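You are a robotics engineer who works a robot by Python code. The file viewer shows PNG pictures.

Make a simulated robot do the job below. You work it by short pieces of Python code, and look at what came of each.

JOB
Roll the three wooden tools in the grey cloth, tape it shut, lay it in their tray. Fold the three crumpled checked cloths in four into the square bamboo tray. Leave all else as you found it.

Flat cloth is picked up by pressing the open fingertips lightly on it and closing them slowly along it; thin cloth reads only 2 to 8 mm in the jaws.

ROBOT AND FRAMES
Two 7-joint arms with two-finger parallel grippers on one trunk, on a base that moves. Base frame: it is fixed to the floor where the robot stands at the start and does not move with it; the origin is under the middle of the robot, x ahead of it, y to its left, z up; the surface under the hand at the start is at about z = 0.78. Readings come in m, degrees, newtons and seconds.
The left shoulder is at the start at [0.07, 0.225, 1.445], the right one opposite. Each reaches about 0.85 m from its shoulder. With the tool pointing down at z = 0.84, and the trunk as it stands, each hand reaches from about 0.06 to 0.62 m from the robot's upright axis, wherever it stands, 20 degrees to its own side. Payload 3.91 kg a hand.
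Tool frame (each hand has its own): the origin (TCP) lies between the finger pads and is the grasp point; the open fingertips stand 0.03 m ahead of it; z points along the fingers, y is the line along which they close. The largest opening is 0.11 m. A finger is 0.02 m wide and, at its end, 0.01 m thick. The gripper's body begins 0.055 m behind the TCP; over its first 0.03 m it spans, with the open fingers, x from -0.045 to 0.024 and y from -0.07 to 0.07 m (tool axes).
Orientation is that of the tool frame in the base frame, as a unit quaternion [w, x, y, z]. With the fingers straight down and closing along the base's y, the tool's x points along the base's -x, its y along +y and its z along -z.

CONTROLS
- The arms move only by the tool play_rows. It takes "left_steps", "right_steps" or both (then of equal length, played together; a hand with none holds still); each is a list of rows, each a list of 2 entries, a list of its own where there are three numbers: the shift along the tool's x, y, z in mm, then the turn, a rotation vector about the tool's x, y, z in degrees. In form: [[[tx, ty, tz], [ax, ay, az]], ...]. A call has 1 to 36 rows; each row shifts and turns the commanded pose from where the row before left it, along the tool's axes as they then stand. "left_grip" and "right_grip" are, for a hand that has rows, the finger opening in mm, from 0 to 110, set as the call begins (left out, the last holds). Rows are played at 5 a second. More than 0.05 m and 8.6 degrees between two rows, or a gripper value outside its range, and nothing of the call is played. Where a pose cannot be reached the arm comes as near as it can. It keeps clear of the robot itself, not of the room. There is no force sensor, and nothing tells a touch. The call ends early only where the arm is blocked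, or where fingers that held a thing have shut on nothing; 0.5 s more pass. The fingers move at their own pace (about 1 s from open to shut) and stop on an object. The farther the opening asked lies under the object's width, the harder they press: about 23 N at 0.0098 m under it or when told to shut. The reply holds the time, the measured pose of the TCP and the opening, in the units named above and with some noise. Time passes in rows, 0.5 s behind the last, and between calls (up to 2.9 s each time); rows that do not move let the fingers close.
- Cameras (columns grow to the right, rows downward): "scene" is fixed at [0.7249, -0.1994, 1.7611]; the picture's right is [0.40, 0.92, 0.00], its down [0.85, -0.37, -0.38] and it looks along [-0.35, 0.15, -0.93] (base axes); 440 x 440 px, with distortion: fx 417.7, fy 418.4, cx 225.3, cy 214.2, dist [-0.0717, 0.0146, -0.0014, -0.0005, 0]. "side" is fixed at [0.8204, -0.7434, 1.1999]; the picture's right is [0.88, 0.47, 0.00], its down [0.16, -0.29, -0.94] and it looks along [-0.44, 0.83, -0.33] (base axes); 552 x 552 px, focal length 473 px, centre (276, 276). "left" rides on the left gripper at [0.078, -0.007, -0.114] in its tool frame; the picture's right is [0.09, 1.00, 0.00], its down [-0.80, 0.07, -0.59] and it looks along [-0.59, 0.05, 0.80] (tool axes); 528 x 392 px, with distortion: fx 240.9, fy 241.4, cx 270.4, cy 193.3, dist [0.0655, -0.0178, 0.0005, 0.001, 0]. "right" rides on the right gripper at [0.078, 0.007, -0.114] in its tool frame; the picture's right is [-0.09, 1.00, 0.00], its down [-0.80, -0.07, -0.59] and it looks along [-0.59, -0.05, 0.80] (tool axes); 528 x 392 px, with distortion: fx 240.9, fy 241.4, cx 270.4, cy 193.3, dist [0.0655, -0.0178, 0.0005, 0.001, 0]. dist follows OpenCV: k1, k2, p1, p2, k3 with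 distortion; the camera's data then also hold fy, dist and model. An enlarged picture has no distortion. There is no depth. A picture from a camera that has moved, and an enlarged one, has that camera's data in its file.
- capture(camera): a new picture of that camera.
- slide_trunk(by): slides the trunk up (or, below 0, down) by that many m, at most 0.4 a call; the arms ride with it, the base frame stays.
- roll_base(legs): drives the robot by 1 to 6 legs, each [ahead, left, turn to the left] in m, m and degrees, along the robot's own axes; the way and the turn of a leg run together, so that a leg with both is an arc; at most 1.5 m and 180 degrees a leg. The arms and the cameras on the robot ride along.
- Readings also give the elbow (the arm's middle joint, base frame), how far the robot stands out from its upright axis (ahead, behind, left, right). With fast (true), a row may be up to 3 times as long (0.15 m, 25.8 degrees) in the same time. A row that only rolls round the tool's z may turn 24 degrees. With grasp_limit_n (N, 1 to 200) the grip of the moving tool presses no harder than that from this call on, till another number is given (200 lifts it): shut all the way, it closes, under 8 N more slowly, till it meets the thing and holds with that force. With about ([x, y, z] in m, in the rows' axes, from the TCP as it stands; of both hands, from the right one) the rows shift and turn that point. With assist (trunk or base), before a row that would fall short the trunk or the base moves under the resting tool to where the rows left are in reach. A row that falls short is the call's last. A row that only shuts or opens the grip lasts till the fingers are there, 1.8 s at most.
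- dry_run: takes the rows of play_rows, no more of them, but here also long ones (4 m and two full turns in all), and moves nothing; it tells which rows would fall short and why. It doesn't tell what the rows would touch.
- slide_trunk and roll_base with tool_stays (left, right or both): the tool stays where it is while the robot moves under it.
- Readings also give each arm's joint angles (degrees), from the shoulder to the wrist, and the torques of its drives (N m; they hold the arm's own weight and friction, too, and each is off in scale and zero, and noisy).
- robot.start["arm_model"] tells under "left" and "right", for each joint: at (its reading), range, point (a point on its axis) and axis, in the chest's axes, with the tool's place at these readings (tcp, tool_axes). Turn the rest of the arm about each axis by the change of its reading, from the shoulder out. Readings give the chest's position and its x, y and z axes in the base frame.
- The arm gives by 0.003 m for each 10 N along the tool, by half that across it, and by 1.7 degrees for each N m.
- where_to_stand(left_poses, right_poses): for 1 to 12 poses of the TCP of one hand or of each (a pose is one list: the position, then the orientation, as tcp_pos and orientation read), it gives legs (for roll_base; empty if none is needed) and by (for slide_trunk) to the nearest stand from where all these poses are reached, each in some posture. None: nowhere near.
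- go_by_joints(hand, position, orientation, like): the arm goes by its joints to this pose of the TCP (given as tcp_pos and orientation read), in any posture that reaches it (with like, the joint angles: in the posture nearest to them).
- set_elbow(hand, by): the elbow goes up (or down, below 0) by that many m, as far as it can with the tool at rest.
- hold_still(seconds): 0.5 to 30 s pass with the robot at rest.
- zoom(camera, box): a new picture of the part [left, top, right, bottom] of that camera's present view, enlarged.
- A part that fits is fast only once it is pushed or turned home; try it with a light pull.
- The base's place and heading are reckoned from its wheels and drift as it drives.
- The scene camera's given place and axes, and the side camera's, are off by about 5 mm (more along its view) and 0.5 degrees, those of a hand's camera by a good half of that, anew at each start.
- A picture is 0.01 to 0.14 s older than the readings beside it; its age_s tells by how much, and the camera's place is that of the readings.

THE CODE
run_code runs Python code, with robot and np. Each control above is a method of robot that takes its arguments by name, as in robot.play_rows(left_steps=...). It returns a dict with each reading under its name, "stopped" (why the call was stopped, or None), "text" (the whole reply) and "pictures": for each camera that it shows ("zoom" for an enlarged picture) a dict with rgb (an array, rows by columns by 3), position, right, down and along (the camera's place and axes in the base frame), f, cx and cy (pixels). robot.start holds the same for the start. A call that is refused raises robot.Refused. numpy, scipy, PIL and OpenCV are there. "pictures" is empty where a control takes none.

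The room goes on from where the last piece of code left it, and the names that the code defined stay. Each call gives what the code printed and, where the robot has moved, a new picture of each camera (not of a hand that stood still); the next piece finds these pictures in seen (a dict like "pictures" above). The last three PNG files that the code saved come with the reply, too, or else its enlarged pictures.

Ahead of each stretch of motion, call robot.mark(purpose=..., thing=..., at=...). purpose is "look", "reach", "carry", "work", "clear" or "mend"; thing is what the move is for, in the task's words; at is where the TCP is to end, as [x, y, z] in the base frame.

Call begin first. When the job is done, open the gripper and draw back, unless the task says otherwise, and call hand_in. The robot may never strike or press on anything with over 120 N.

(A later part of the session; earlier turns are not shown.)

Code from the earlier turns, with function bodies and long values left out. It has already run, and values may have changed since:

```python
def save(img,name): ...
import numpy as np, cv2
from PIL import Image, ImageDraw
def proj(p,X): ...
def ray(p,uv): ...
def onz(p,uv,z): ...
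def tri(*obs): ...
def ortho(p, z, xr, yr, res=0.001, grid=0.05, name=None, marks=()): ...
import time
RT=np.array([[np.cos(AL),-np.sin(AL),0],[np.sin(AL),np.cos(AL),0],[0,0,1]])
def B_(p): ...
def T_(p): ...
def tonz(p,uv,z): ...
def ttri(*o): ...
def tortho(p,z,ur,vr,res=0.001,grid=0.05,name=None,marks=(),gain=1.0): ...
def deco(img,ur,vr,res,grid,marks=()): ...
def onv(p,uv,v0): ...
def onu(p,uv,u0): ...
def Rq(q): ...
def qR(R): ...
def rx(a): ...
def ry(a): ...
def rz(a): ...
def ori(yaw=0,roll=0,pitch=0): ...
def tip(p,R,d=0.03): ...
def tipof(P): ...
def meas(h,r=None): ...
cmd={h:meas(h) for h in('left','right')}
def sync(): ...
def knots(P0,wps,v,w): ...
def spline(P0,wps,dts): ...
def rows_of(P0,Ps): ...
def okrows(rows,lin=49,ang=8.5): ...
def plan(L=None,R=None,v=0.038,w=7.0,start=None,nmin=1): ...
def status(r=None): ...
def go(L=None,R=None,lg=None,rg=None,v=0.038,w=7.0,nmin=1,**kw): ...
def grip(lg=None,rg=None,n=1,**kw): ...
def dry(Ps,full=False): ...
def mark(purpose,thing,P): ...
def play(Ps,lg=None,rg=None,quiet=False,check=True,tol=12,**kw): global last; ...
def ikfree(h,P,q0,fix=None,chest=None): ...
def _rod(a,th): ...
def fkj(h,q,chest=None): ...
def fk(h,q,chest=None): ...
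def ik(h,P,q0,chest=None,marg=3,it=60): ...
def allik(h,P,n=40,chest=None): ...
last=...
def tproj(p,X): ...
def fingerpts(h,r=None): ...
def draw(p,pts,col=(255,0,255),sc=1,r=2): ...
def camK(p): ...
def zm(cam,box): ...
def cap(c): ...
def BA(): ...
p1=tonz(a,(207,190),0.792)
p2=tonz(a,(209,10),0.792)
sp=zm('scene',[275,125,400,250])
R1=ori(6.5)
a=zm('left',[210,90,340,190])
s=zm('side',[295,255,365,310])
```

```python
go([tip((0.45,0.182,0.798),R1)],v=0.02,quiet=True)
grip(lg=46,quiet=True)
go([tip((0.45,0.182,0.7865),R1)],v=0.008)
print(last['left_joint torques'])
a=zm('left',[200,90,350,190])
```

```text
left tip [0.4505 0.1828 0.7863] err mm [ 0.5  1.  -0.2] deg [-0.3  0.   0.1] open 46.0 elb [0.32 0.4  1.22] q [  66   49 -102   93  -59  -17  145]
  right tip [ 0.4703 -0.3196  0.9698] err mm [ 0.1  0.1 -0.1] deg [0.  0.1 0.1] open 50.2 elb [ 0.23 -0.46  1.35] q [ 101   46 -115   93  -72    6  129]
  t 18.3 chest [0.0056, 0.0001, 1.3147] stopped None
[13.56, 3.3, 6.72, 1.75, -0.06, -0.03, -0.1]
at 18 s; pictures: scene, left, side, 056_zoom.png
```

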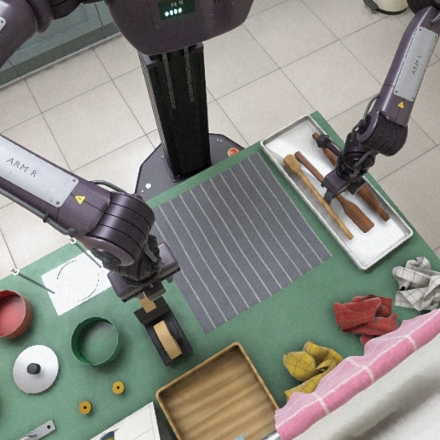

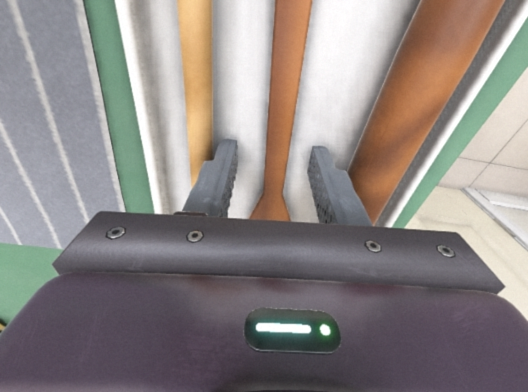

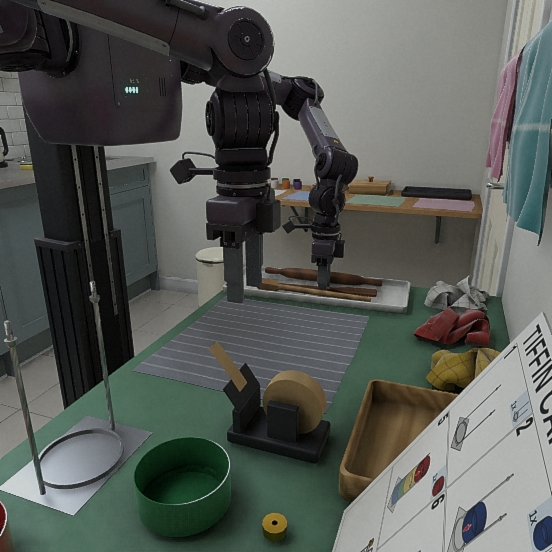

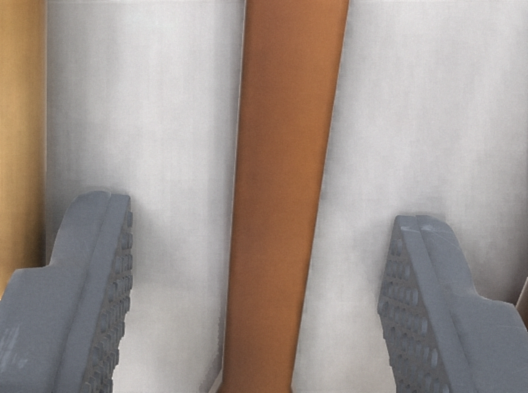

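```python
grip(lg=0,grasp_limit_n=14)
a=zm('left',[200,90,350,190])
```

```text
left tip [0.4508 0.1833 0.786 ] err mm [ 0.7  1.3 -0.5] deg [-0.  -0.2  0.1] open 31.2 elb [0.32 0.4  1.22] q [  66   49 -102   93  -59  -18  145]
  right tip [ 0.4704 -0.3194  0.9697] err mm [ 0.1  0.3 -0.2] deg [0.  0.1 0.1] open 50.2 elb [ 0.23 -0.46  1.35] q [ 101   46 -115   93  -72    6  129]
  t 19.7 chest [0.0056, 0.0002, 1.3147] stopped None
at 20 s; pictures: scene, left, side, 059_zoom.png
```

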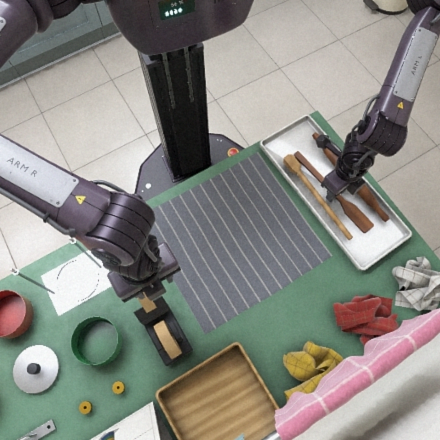

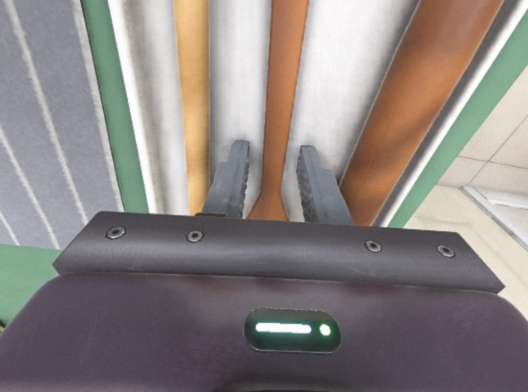

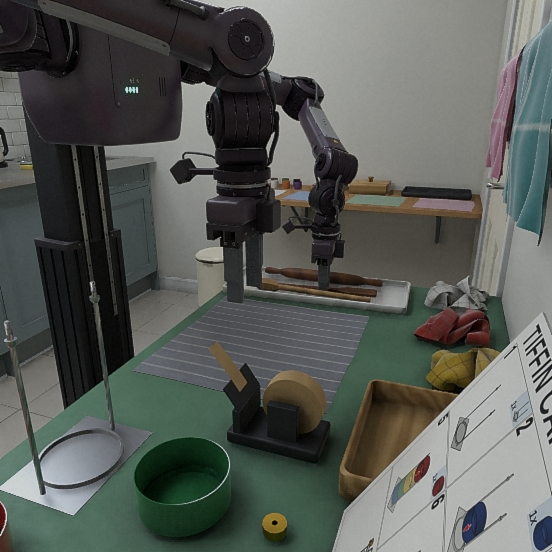

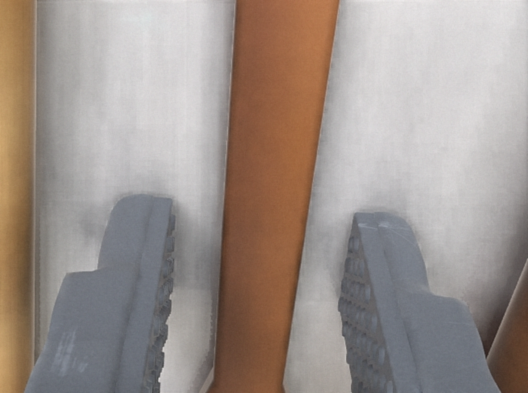

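```python
Pd=tip((0.4255,-0.128,0.7845),ori(0))
mark('carry','wooden spatula',Pd)
go([tip((0.45,0.181,0.81),R1)+(0.02,),tip((0.445,0.13,0.845),ori(5)),tip((0.428,-0.09,0.835),ori(0.5)),tip((0.4255,-0.128,0.803),ori(0))+(0.025,),Pd+(0.012,)])
```

```text
left tip [ 0.4268 -0.1268  0.7865] err mm [1.4 1.3 2. ] deg [-0.2  0.   0.3] open 31.2 elb [0.36 0.14 1.19] q [  66   -4 -103   59  -68  -15  161]
  right tip [ 0.4702 -0.3206  0.9695] err mm [-0.  -1.  -0.4] deg [0.1 0.1 0. ] open 50.2 elb [ 0.23 -0.46  1.35] q [ 101   46 -115   94  -72    6  130]
  t 23.7 chest [0.006, -0.0021, 1.3143] stopped None
at 24 s; pictures: scene, left, side
```

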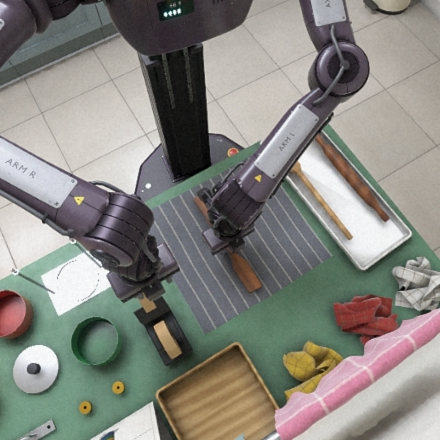

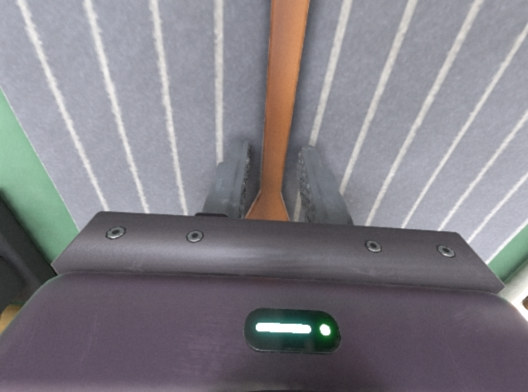

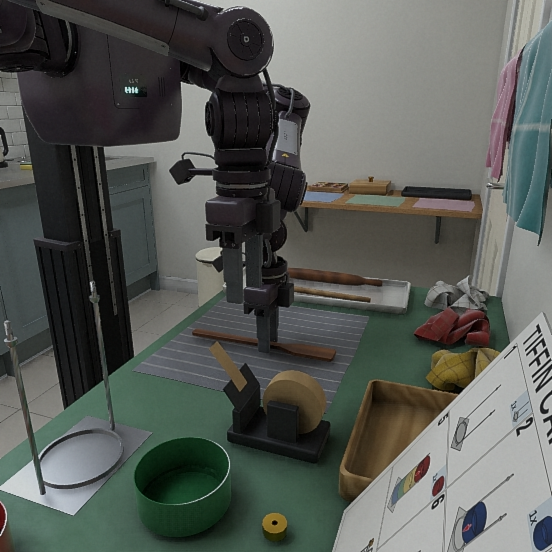

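```python
sp=zm('scene',[275,125,400,250]); tortho(sp,0.798,(0.26,0.6),(0.09,0.30),0.0004,0.02,'o1.png')
Image.fromarray(zm('side',[180,300,350,380])['rgb']).save('o2.png')
```

```text
at 24 s; pictures: o1.png, o2.png
```

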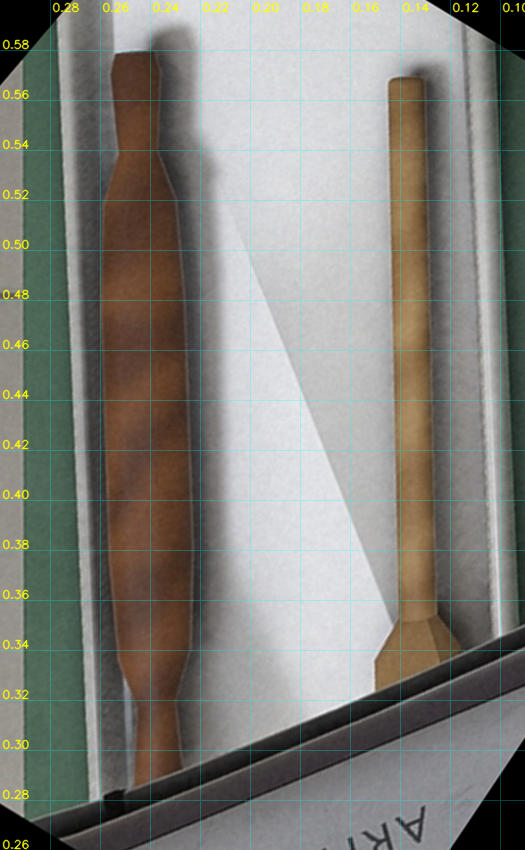

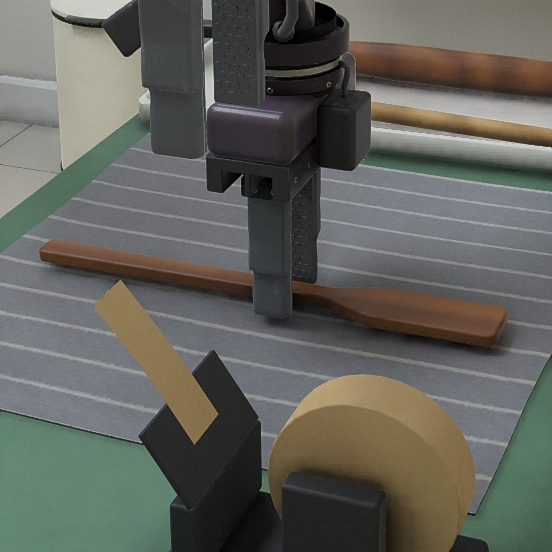

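```python
R2=ori(1.2)
mark('clear','wooden spatula',tip((0.4255,-0.128,0.82),ori(0)))
grip(lg=42,quiet=True)
mark('reach','wooden masher',tip((0.405,0.138,0.788),R2))
go([tip((0.4255,-0.127,0.812),ori(0))+(0.02,),tip((0.42,-0.06,0.845),ori(0)),tip((0.407,0.11,0.845),R2),tip((0.405,0.138,0.818),R2)+(0.025,)])
Lc=cap('left'); tortho(Lc,0.798,(0.3,0.5),(0.07,0.27),0.0003,0.01,'o1.png')
sp=zm('scene',[160,170,300,310]); tortho(sp,0.79,(0.22,0.6),(-0.3,0.1),0.0005,0.02,'o2.png')
```

```text
left tip [0.4058 0.1383 0.8176] err mm [ 0.7  0.5 -0.4] deg [-0.4 -0.2  0.3] open 42.2 elb [0.32 0.39 1.23] q [  68   48 -103  105  -64  -22  153]
  right tip [ 0.4703 -0.3199  0.9696] err mm [ 0.1 -0.2 -0.3] deg [0.  0.1 0.1] open 50.2 elb [ 0.23 -0.46  1.35] q [ 101   46 -115   93  -72    6  129]
  t 27.8 chest [0.0056, -0.0003, 1.3143] stopped None
at 28 s; pictures: scene, left, side, o1.png, o2.png
```

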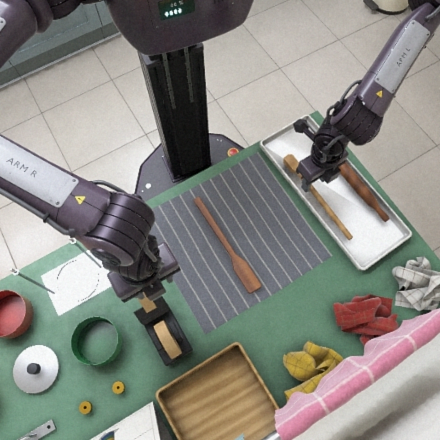

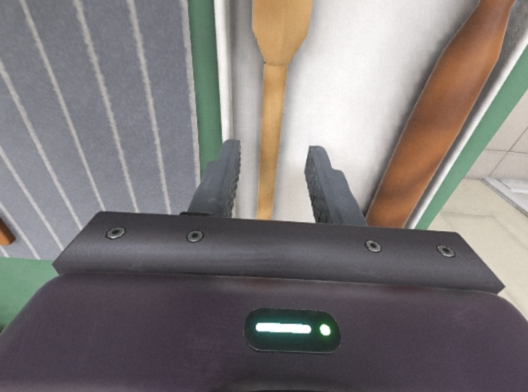

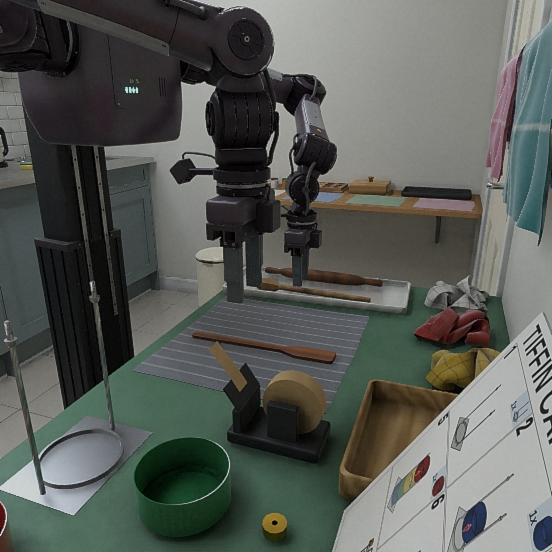

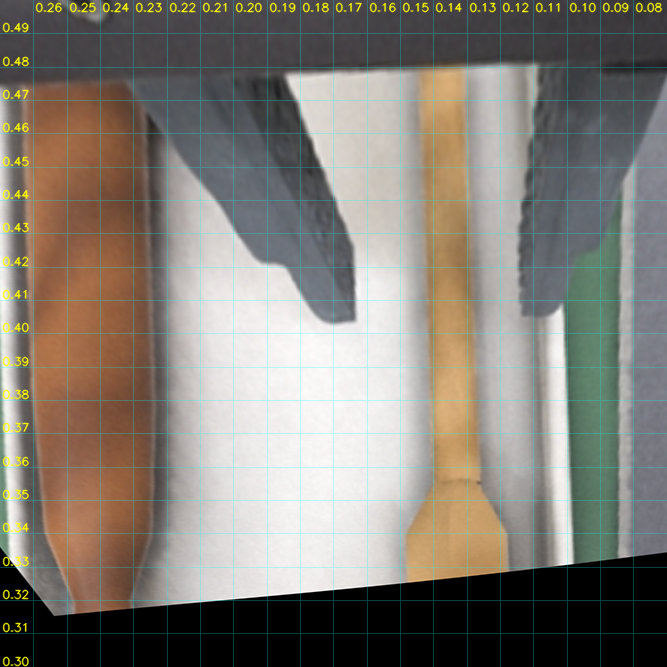

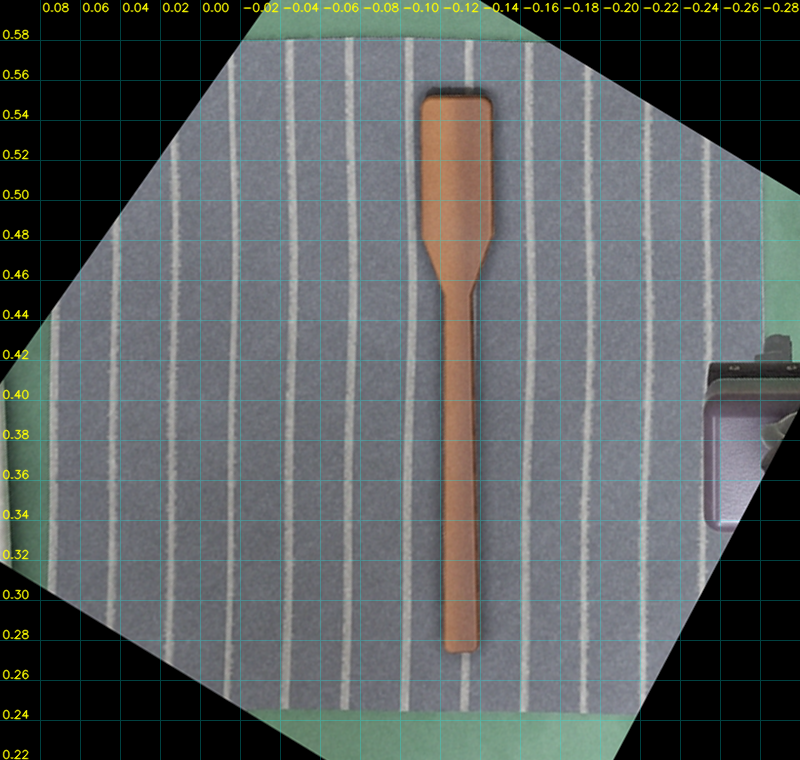

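```python
go([tip((0.405,0.1385,0.788),R2)],v=0.012)
if abs(meas('left')[0][2]-cmd['left'][0][2])<0.0015:
    grip(lg=0,grasp_limit_n=10)
    a=zm('left',[200,0,370,190])
```

```text
left tip [0.4059 0.1383 0.7992] err mm [ 0.7  0.4 11.2] deg [-1.3 -0.3  0.2] open 40.7 elb [0.32 0.39 1.22] q [  65   47 -103  102  -61  -22  150]
  right tip [ 0.4682 -0.3194  0.9707] err mm [-2.2  0.3  0.8] deg [-0.  -0.1  0.1] open 50.2 elb [ 0.23 -0.46  1.35] q [ 101   46 -115   93  -72    6  129]
  t 28.8 chest [0.0014, -0.0003, 1.315] stopped None
at 29 s; pictures: scene, left, side
```

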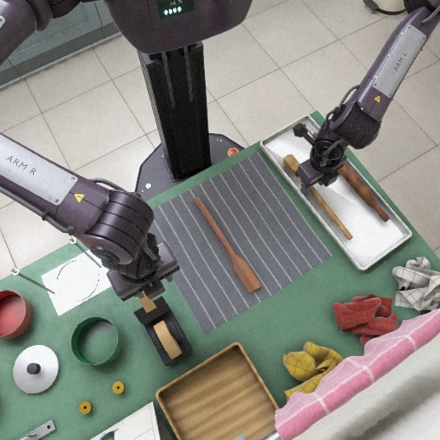

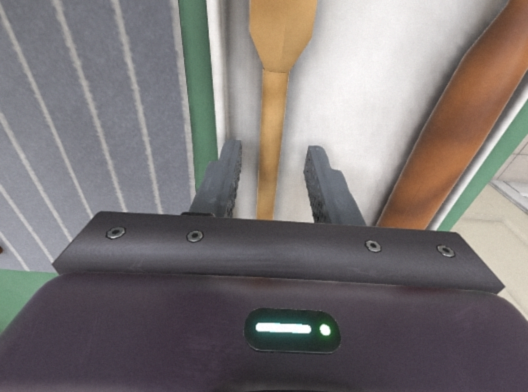

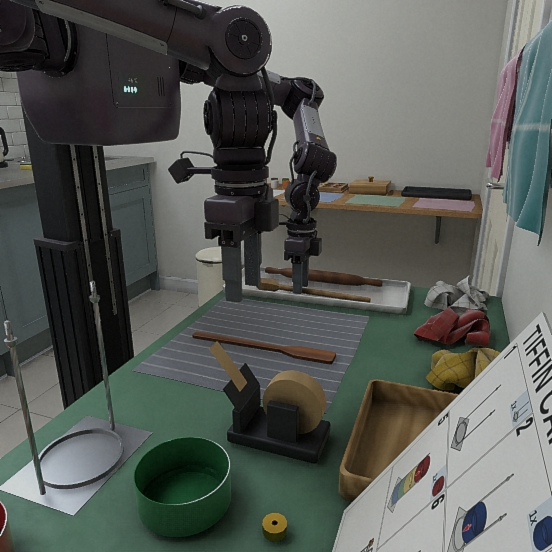

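```python
mark('mend','wooden masher',tip((0.405,0.1425,0.789),R2))
go([tip((0.405,0.1385,0.8005),R2),tip((0.405,0.1425,0.8005),R2),tip((0.405,0.143,0.794),R2)],v=0.005)
a=zm('left',[160,60,370,200])
```

```text
left tip [0.4063 0.1439 0.7937] err mm [ 1.2  1.1 -0.3] deg [-0.4 -0.2  0.3] open 42.2 elb [0.32 0.39 1.22] q [  66   47 -105  102  -60  -22  150]
  right tip [ 0.4704 -0.3199  0.9699] err mm [ 0.2 -0.2  0. ] deg [0.  0.1 0. ] open 50.2 elb [ 0.23 -0.46  1.35] q [ 101   46 -115   93  -72    6  129]
  t 30.4 chest [0.0056, -0.0002, 1.3143] stopped None
at 30 s; pictures: scene, left, side, 077_zoom.png
```

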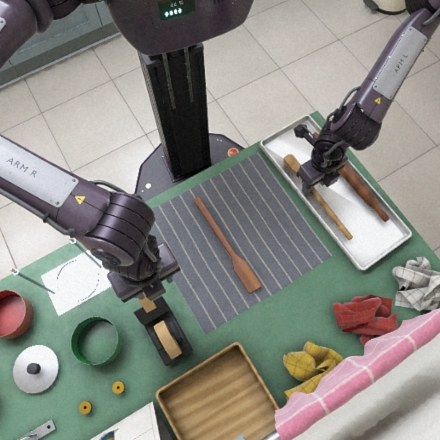

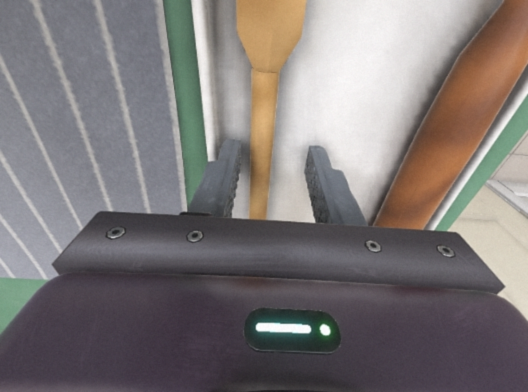

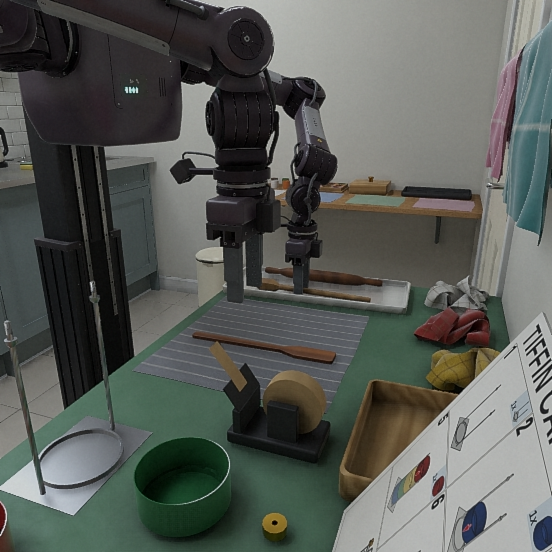

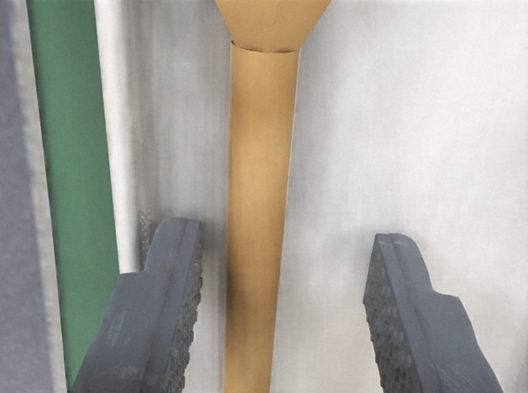

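```python
go([tip((0.405,0.143,0.789),R2)],v=0.005)
if abs(meas('left')[0][2]-cmd['left'][0][2])<0.002:
    grip(lg=0,grasp_limit_n=12)
    a=zm('left',[200,0,370,190])
    Image.fromarray(zm('side',[250,245,390,325])['rgb']).save('o1.png')
```

```text
left tip [0.4059 0.1441 0.7892] err mm [0.8 1.3 0.2] deg [-0.4 -0.2  0.2] open 42.2 elb [0.32 0.39 1.22] q [  66   47 -105  101  -60  -22  149]
  right tip [ 0.4702 -0.3198  0.9697] err mm [-0.  -0.1 -0.2] deg [0.  0.1 0. ] open 50.2 elb [ 0.23 -0.46  1.35] q [ 101   46 -115   93  -72    6  129]
  t 31.3 chest [0.0055, -0.0001, 1.3143] stopped None
  left tip [0.4059 0.1435 0.789 ] err mm [ 0.9  0.6 -0. ] deg [-0.3  0.1  0.2] open 13.3 elb [0.32 0.39 1.22] q [  66   46 -105  100  -60  -22  150]
  right tip [ 0.4703 -0.3198  0.9697] err mm [ 0.1 -0.1 -0.2] deg [0.  0.1 0. ] open 50.2 elb [ 0.23 -0.46  1.35] q [ 101   46 -115   93  -72    6  129]
  t 33.5 chest [0.0055, -0.0001, 1.3143] stopped None
at 34 s; pictures: scene, left, side, o1.png
```

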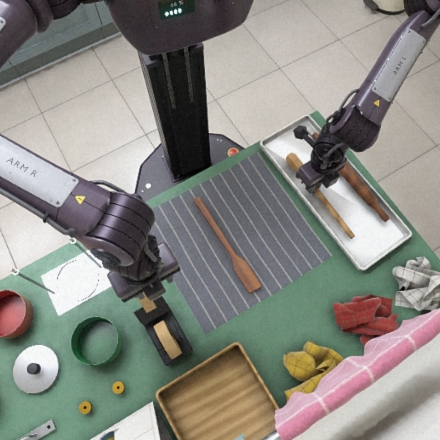

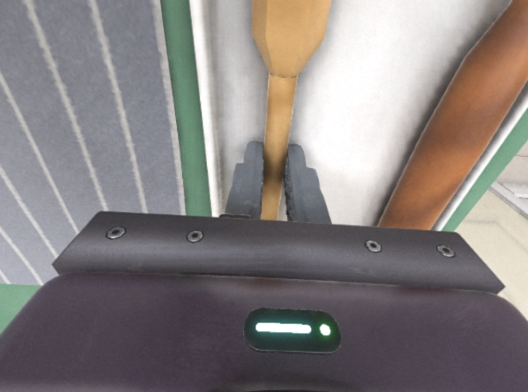

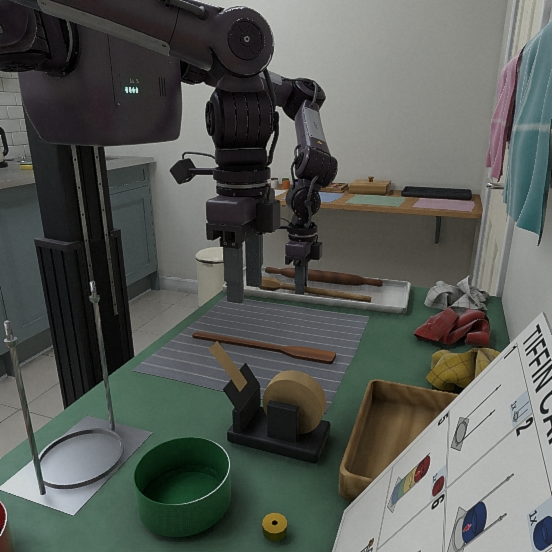

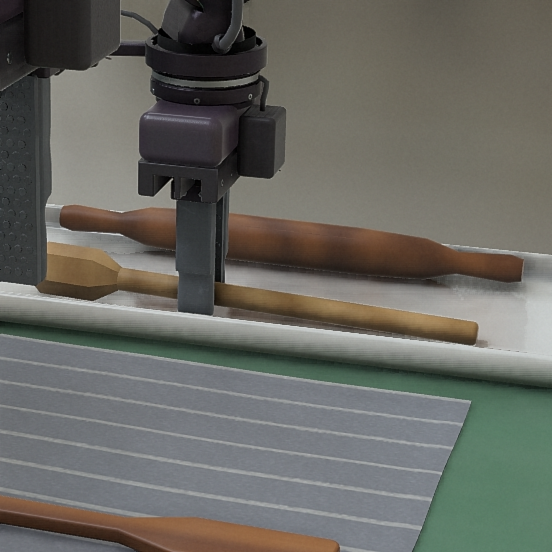

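```python
Pd=tip((0.388,-0.1295,0.7985),ori(0))
mark('carry','wooden masher',Pd)
go([tip((0.405,0.143,0.812),R2)+(0.02,),tip((0.402,0.10,0.845),R2),tip((0.39,-0.09,0.845),ori(0.3)),tip((0.388,-0.1295,0.817),ori(0))+(0.025,),Pd+(0.010,)])
Image.fromarray(zm('side',[180,300,350,380])['rgb']).save('o2.png')
a=zm('left',[170,0,390,220])
```

```text
left tip [ 0.3897 -0.1284  0.7999] err mm [1.6 1.3 1.4] deg [-0.5 -0.1 -0. ] open 13.3 elb [0.36 0.15 1.18] q [  65   -2 -101   69  -71  -20  167]
  right tip [ 0.4702 -0.3206  0.9694] err mm [-0.  -1.  -0.5] deg [0.1 0.1 0. ] open 50.2 elb [ 0.23 -0.46  1.35] q [ 101   46 -115   93  -72    6  130]
  t 37.3 chest [0.0059, -0.0021, 1.3148] stopped None
at 37 s; pictures: scene, left, side, o2.png
```

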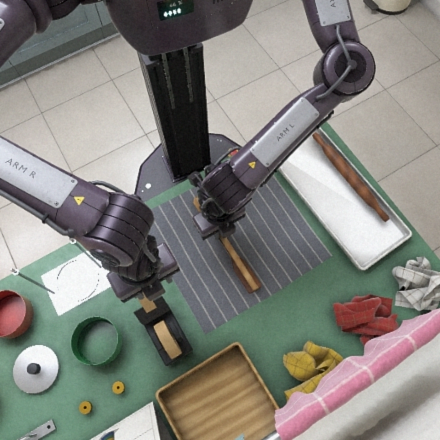

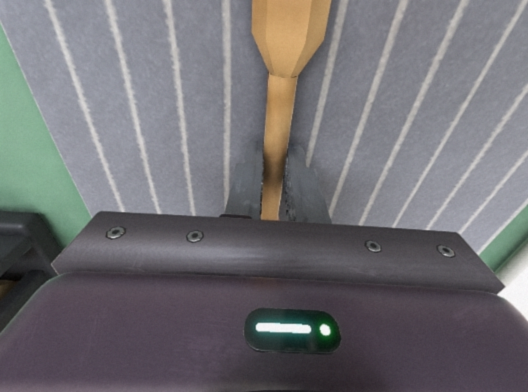

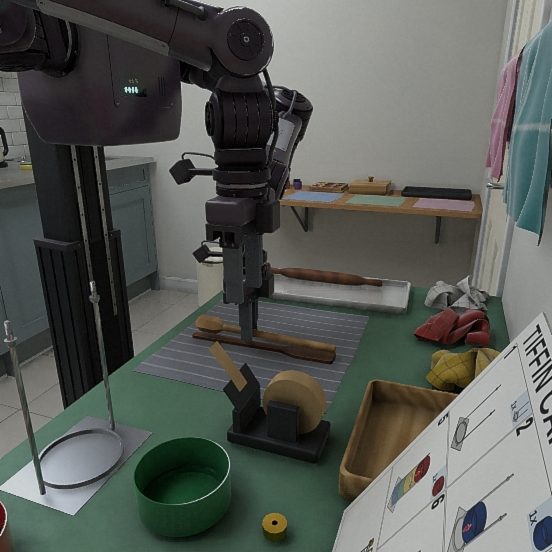

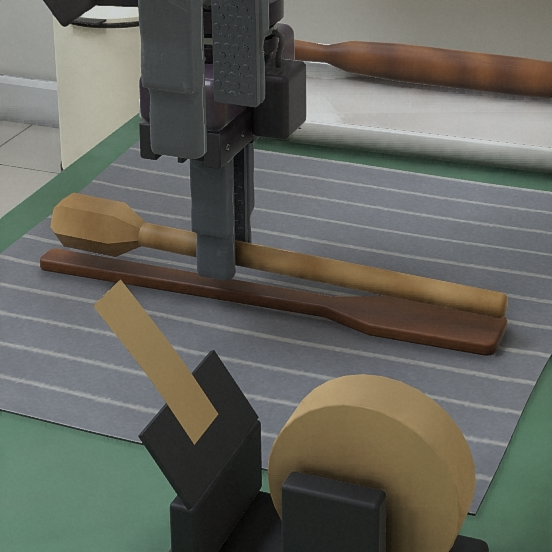

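```python
R3=ori(2.2)
mark('clear','wooden masher',tip((0.388,-0.128,0.83),ori(0)))
grip(lg=44,quiet=True)
mark('reach','rolling pin',tip((0.428,0.23,0.792),R3))
go([tip((0.388,-0.1285,0.825),ori(0))+(0.02,),tip((0.395,-0.06,0.855),ori(0)),tip((0.425,0.20,0.855),R3),tip((0.428,0.2385,0.828),R3)+(0.025,)])
Lc=cap('left'); tortho(Lc,0.80,(0.33,0.53),(0.15,0.33),0.0003,0.01,'o1.png')
sp=zm('scene',[160,170,300,310]); tortho(sp,0.80,(0.22,0.6),(-0.3,0.1),0.0005,0.02,'o2.png')
Image.fromarray(zm('side',[180,300,350,380])['rgb']).save('o3.png')
```

```text
left tip [0.4283 0.2397 0.8272] err mm [ 0.2  1.3 -0.8] deg [-0.2 -0.1 -0. ] open 44.1 elb [0.28 0.45 1.25] q [  68   63 -101  104  -62  -17  138]
  right tip [ 0.4704 -0.3193  0.9698] err mm [ 0.2  0.4 -0.1] deg [0.  0.1 0. ] open 50.2 elb [ 0.23 -0.46  1.35] q [ 101   46 -115   93  -72    6  129]
  t 42.4 chest [0.0053, 0.0005, 1.3147] stopped None
at 42 s; pictures: scene, left, side, o1.png, o2.png, o3.png
```

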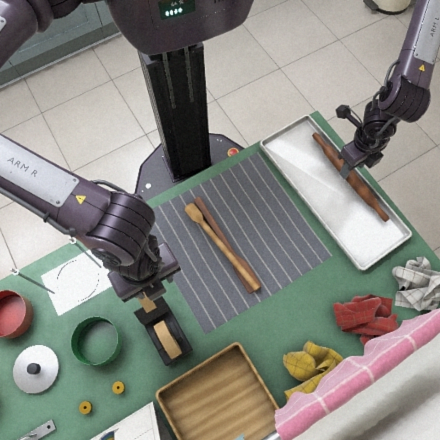

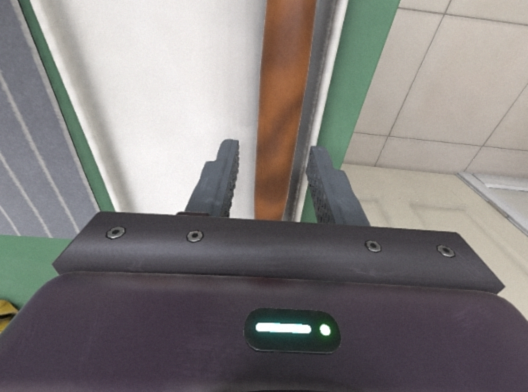

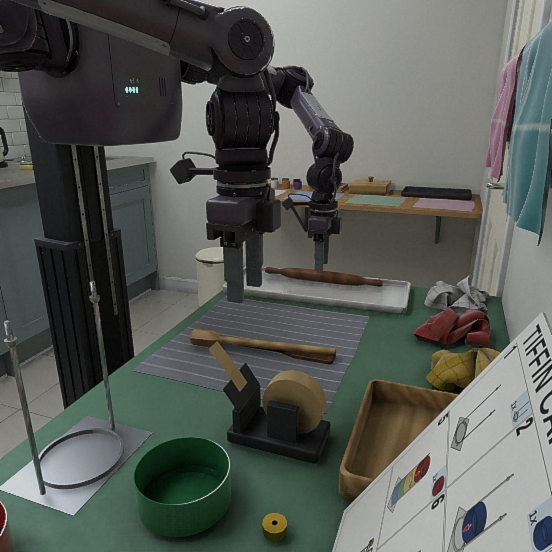

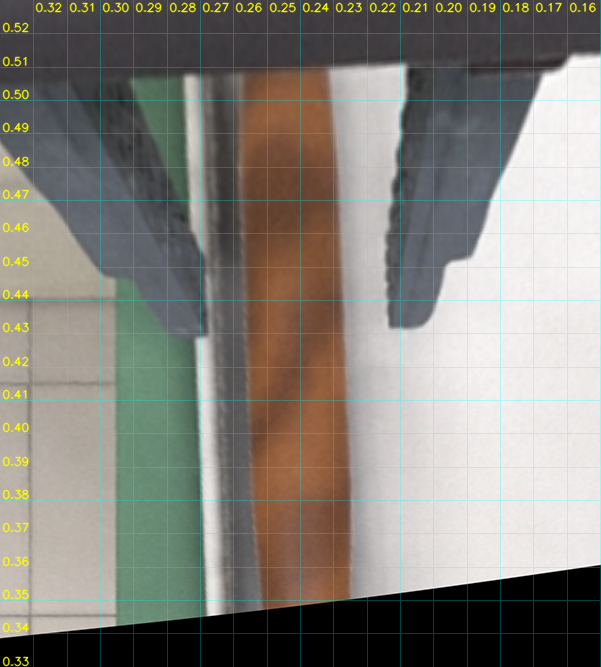

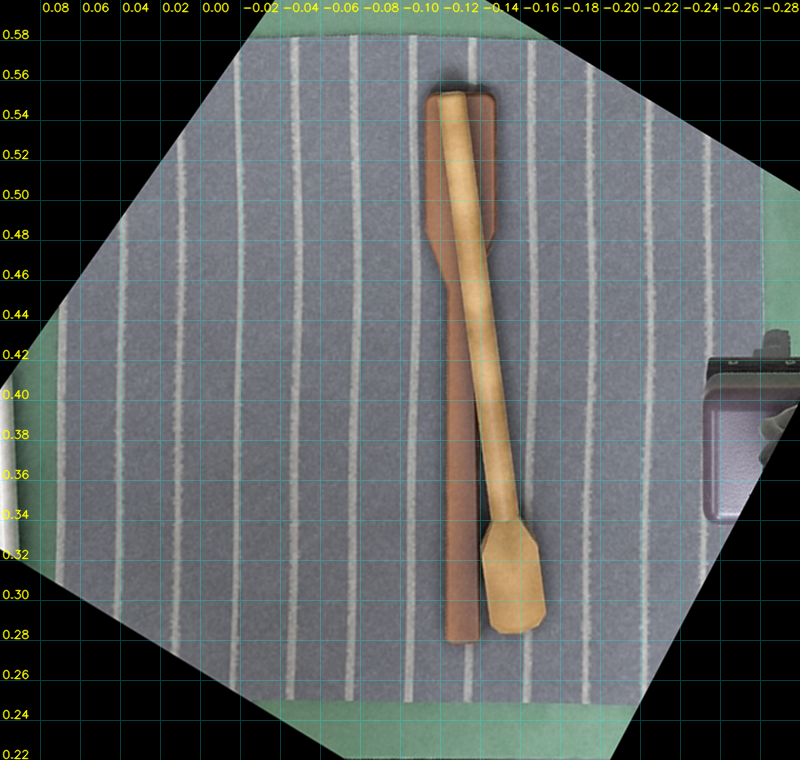

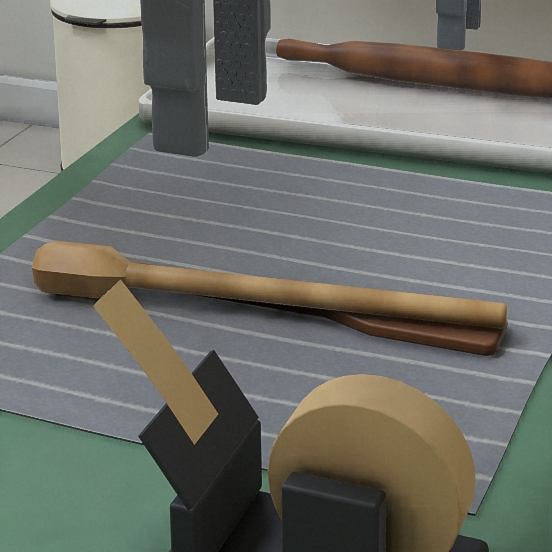

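```python
go([tip((0.428,0.2362,0.806),R3)+(0.012,),tip((0.428,0.2345,0.803),R3),tip((0.428,0.227,0.8025),R3),tip((0.428,0.2255,0.794),R3)],v=0.005)
if np.linalg.norm(meas('left')[0]-cmd['left'][0])<0.003:
    grip(lg=0,grasp_limit_n=18)
    a=zm('left',[170,0,390,220])
```

```text
left tip [0.4287 0.226  0.7934] err mm [ 0.8  0.6 -0.6] deg [-0.2  0.  -0. ] open 44.1 elb [0.29 0.43 1.24] q [  64   58 -101   99  -58  -18  137]
  right tip [ 0.4705 -0.3194  0.9697] err mm [ 0.2  0.3 -0.2] deg [0.  0.1 0. ] open 50.2 elb [ 0.23 -0.46  1.35] q [ 101   46 -115   93  -72    6  129]
  t 44.1 chest [0.0055, 0.0003, 1.3147] stopped None
  left tip [0.4287 0.2261 0.793 ] err mm [ 0.8  0.7 -1. ] deg [-0.2  0.1 -0. ] open 28.1 elb [0.29 0.43 1.24] q [  64   58 -101   99  -58  -18  137]
  right tip [ 0.4704 -0.3194  0.9698] err mm [ 0.1  0.3 -0.1] deg [0.  0.1 0.1] open 50.2 elb [ 0.23 -0.46  1.35] q [ 101   46 -115   93  -72    6  129]
  t 45.5 chest [0.0054, 0.0004, 1.3147] stopped None
at 46 s; pictures: scene, left, side, 100_zoom.png
```

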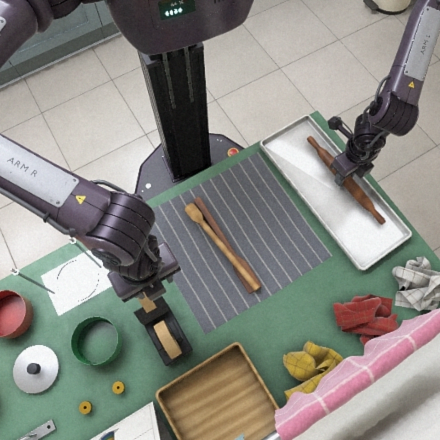

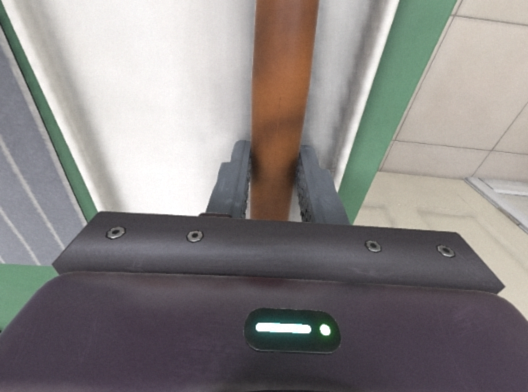

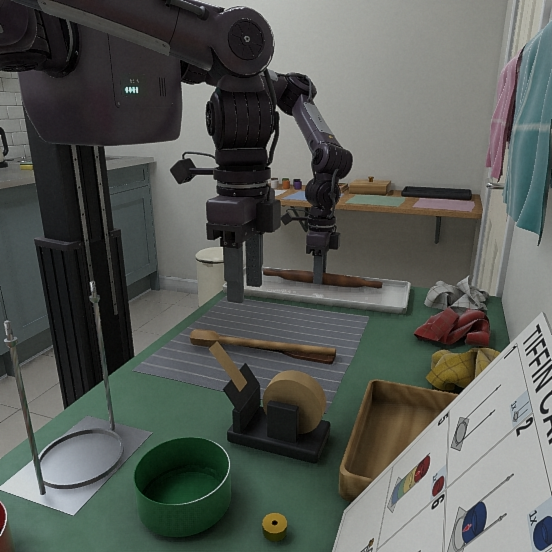

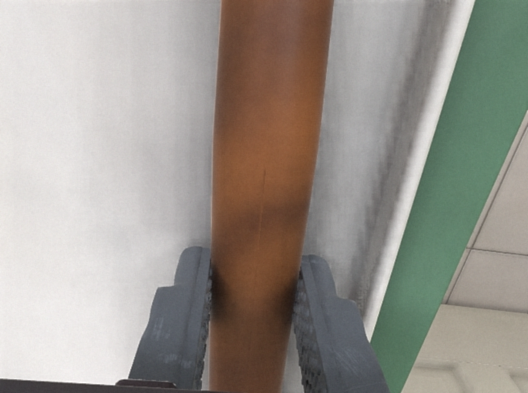

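```python
R4=ori(1.5); Pd=tip((0.408,-0.1,0.7938),R4)
mark('carry','rolling pin',Pd)
go([tip((0.428,0.2245,0.815),R3)+(0.02,),tip((0.425,0.18,0.845),R3),tip((0.41,-0.06,0.84),R4),tip((0.408,-0.098,0.812),R4)+(0.025,),Pd+(0.010,)])
Image.fromarray(zm('side',[180,300,350,380])['rgb']).save('o2.png')
a=zm('left',[170,0,390,220])
```

```text
left tip [ 0.4101 -0.0986  0.7952] err mm [2.  1.5 1.4] deg [-0.4 -0.2  0.3] open 28.1 elb [0.37 0.18 1.18] q [ 64   4 -99  71 -70 -21 165]
  right tip [ 0.4702 -0.3206  0.9694] err mm [-0.  -1.  -0.5] deg [0.1 0.1 0. ] open 50.2 elb [ 0.23 -0.46  1.35] q [ 101   46 -115   94  -72    6  130]
  t 49.2 chest [0.006, -0.0019, 1.3144] stopped None
at 49 s; pictures: scene, left, side, o2.png
```

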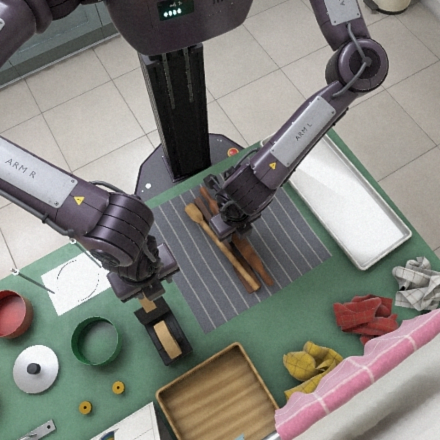

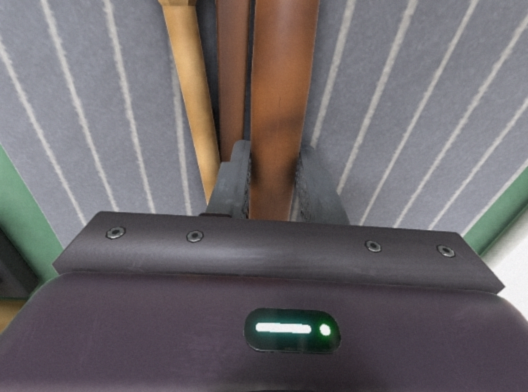

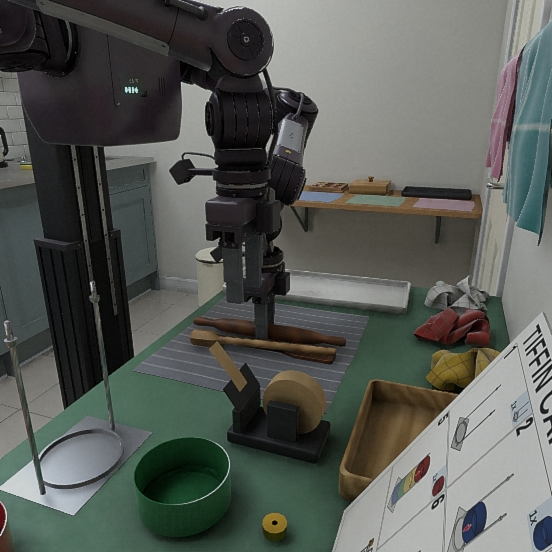

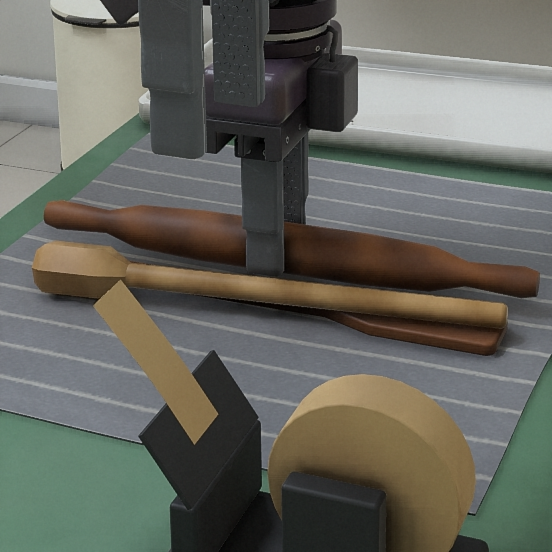

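```python
def dryp(L=None,R=None):
    Ps=plan(L,R); n=len(next(iter(Ps.values()))); idx=sorted(set(np.linspace(0,n-1,min(n,36)).round().astype(int)))
    r=robot.dry_run(**{h+'_steps':rows_of(cmd[h],[Ps[h][i] for i in idx]) for h in Ps}); print(n,r['text'][:330])
for (u,ya,pi) in [(0.31,0,0),(0.30,0,10),(0.30,0,20),(0.31,-10,10),(0.31,0,-10)]:
    print(u,ya,pi,end=' ')
    dryp([tip((0.408,-0.1,0.83),R4),tip((u,-0.25,0.83),ori(ya,0,pi)),tip((u,-0.25,0.782),ori(ya,0,pi))],[tip((0.51,-0.3,0.95),ori()),tip((0.51,-0.25,0.85),ori()),tip((0.51,-0.25,0.782),ori())])
def P7(P): return [float(x) for x in B_(P[0])]+qR(RT@P[1])
r=robot.where_to_stand(left_poses=[P7(tip((0.31,-0.255,0.782),ori())),P7(tip((0.31,-0.06,0.79),ori(0,-35)))],right_poses=[P7(tip((0.51,-0.255,0.782),ori())),P7(tip((0.51,-0.06,0.79),ori(0,-35)))]); print(r['text'])
```

```text
0.31 0 0 11 left hand would fall short: row 7, 8, 9, 10, 11 (row 7: the arm would meet the robot's body; short by 0.023 m and 0.0 degrees; no clear posture reaches the last pose from here; it does with the base -0.071 m ahead and -0.071 to the left; it does with the tool turned by [-15.0, -2.0, 0.0] degrees about the base axes; with assist 
0.3 0 10 11 left hand would fall short: row 7, 8, 10, 11 (row 7: the arm would meet the robot's body; short by 0.028 m and 2.0 degrees; no clear posture reaches the last pose from here; it does with the base -0.071 m ahead and -0.071 to the left; it does with the tool turned by [-15.0, -2.0, -3.0] degrees about the base axes; with assist th
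0.3 0 20 11 left hand would fall short: row 7, 8, 11 (row 7: the arm would meet the robot's body; short by 0.037 m and 4.0 degrees; no clear posture reaches the last pose from here; it does with the base -0.071 m ahead and -0.071 to the left; it does with the tool turned by [-14.0, -2.0, -5.0] degrees about the base axes; with assist the ro
0.31 -10 10 11 left hand would fall short: row 7, 8, 9, 10, 11 (row 7: the arm would meet the robot's body; short by 0.017 m and 1.0 degrees; no clear posture reaches the last pose from here; it does with the base -0.071 m ahead and -0.071 to the left; it does with the tool turned by [-15.0, 1.0, -3.0] degrees about the base axes; with assist 
0.31 0 -10 10 left hand would fall short: row 6, 7, 8, 9, 10 (row 6: the arm would meet the robot's body; short by 0.014 m and 1.0 degrees; no clear posture reaches the last pose from here; it does with the base 0.0 m ahead and -0.1 to the left; it does with the tool turned by [-15.0, -2.0, 3.0] degrees about the base axes; with assist the ro
legs: [[0.15, -0.075, 0.0], [0.0, 0.0, 15.0]]
by: 0.0
at 49 s; pictures: scene, side
```

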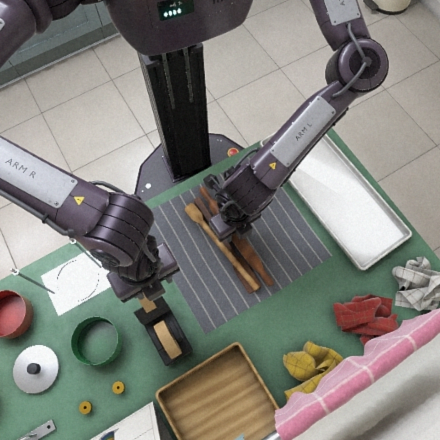

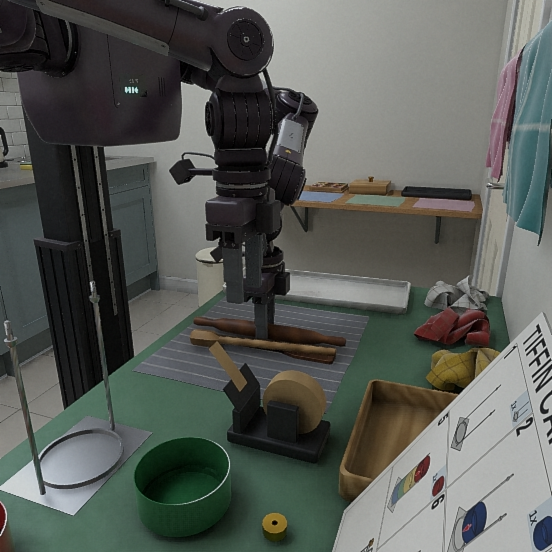

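```python
import re
def virt(P,dx,dy,dth,dz=0):
    # pose as seen if base were moved by (dx,dy,dth) in the robot's present axes
    bx,by,bh=last['robot x, y, heading']; H=rz(bh); o=np.array([bx,by,0]); Q=rz(-dth)
    p=B_(P[0]); R=RT@P[1]
    pl=Q@(H.T@(p-o)-np.array([dx,dy,dz])); return (T_(H@pl+o),RT.T@H@Q@H.T@R)
def dtest(h,wps,b=(0,0,0,0),other=None):
    args={h+'_steps':rows_of(cmd[h],[virt(P,*b) for P in wps])}
    if other: 
        o='left' if h=='right' else 'right'; args[o+'_steps']=rows_of(cmd[o],other)
    t=robot.dry_run(**args)['text']
    if 'every row' in t and 'short' not in t: return 'ok'
    return ' | '.join(m[:95] for m in re.findall(r'(?:left|right) hand would fall short: .*',t))
awayR=[tip((0.45,-0.5,1.0),ori())]; awayL=[tip((0.4,0.25,0.95),ori())]
t0=time.time()
for b in [(0,-0.08,0),(0.08,-0.08,0),(0.08,-0.08,8),(0.12,-0.08,8),(0.12,-0.06,8),(0.08,-0.1,8),(0.12,-0.08,15)]:
    print(b)
    print('  L',dtest('left',[tip((0.35,-0.12,0.86),ori()),tip((0.31,-0.253,0.83),ori()),tip((0.31,-0.253,0.782),ori()),tip((0.31,-0.15,0.87),ori(0,-15)),tip((0.31,-0.07,0.795),ori(0,-35))],b,awayR*5))
    print('  R',dtest('right',[tip((0.5,-0.27,0.9),ori()),tip((0.5,-0.253,0.83),ori()),tip((0.5,-0.253,0.782),ori()),tip((0.5,-0.15,0.87),ori(0,0)),tip((0.5,-0.07,0.795),ori(0,0)),tip((0.5,-0.07,0.795),ori(0,-10)),tip((0.5,-0.07,0.795),ori(0,-20)),tip((0.5,-0.07,0.795),ori(0,-30))],b,awayL*8))
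print(time.time()-t0)
sd=cap('side'); scn=cap('scene')
Image.fromarray(zm('side',[20,130,220,430])['rgb']).save('o1.png');Image.fromarray(zm('scene',[110,40,270,220])['rgb']).save('o2.png')
```

```text
(0, -0.08, 0)
  L left hand would fall short: row 1, 2 (row 1: joint 5, 7 at its end (1 is at the shoulder); shor
  R right hand would fall short: row 6, 7, 8 (row 6: the arm would meet the robot's body; short by 
(0.08, -0.08, 0)
  L left hand would fall short: row 1, 2, 3, 4 (row 1: joint 5, 7 at its end (1 is at the shoulder)
  R right hand would fall short: row 7, 8 (row 7: the arm would meet the robot's body; short by 0.0
(0.08, -0.08, 8)
  L left hand would fall short: row 1, 2, 3 (row 1: joint 5, 7 at its end (1 is at the shoulder); s
  R right hand would fall short: row 8 (row 8: the arm would meet the robot's body; short by 0.005 
(0.12, -0.08, 8)
  L left hand would fall short: row 1, 2, 3, 4 (row 1: joint 5, 7 at its end (1 is at the shoulder)
  R right hand would fall short: row 8 (row 8: the arm would meet the robot's body; short by 0.004 
(0.12, -0.06, 8)
  L left hand would fall short: row 1, 2, 3, 4 (row 1: joint 5, 7 at its end (1 is at the shoulder)
  R right hand would fall short: row 8 (row 8: the arm would meet the robot's body; short by 0.003 
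(0.08, -0.1, 8)
  L left hand would fall short: row 1, 2 (row 1: joint 5, 7 at its end (1 is at the shoulder); shor
  R right hand would fall short: row 7, 8 (row 7: the arm would meet the robot's body; short by 0.0
(0.12, -0.08, 15)
  L left hand would fall short: row 1, 2, 3, 4 (row 1: joint 5, 7 at its end (1 is at the shoulder)
  R right hand would fall short: row 8 (row 8: joint 5, 7 at its end (1 is at the shoulder); short 
2.6067967414855957
at 49 s; pictures: scene, side, o1.png, o2.png
```

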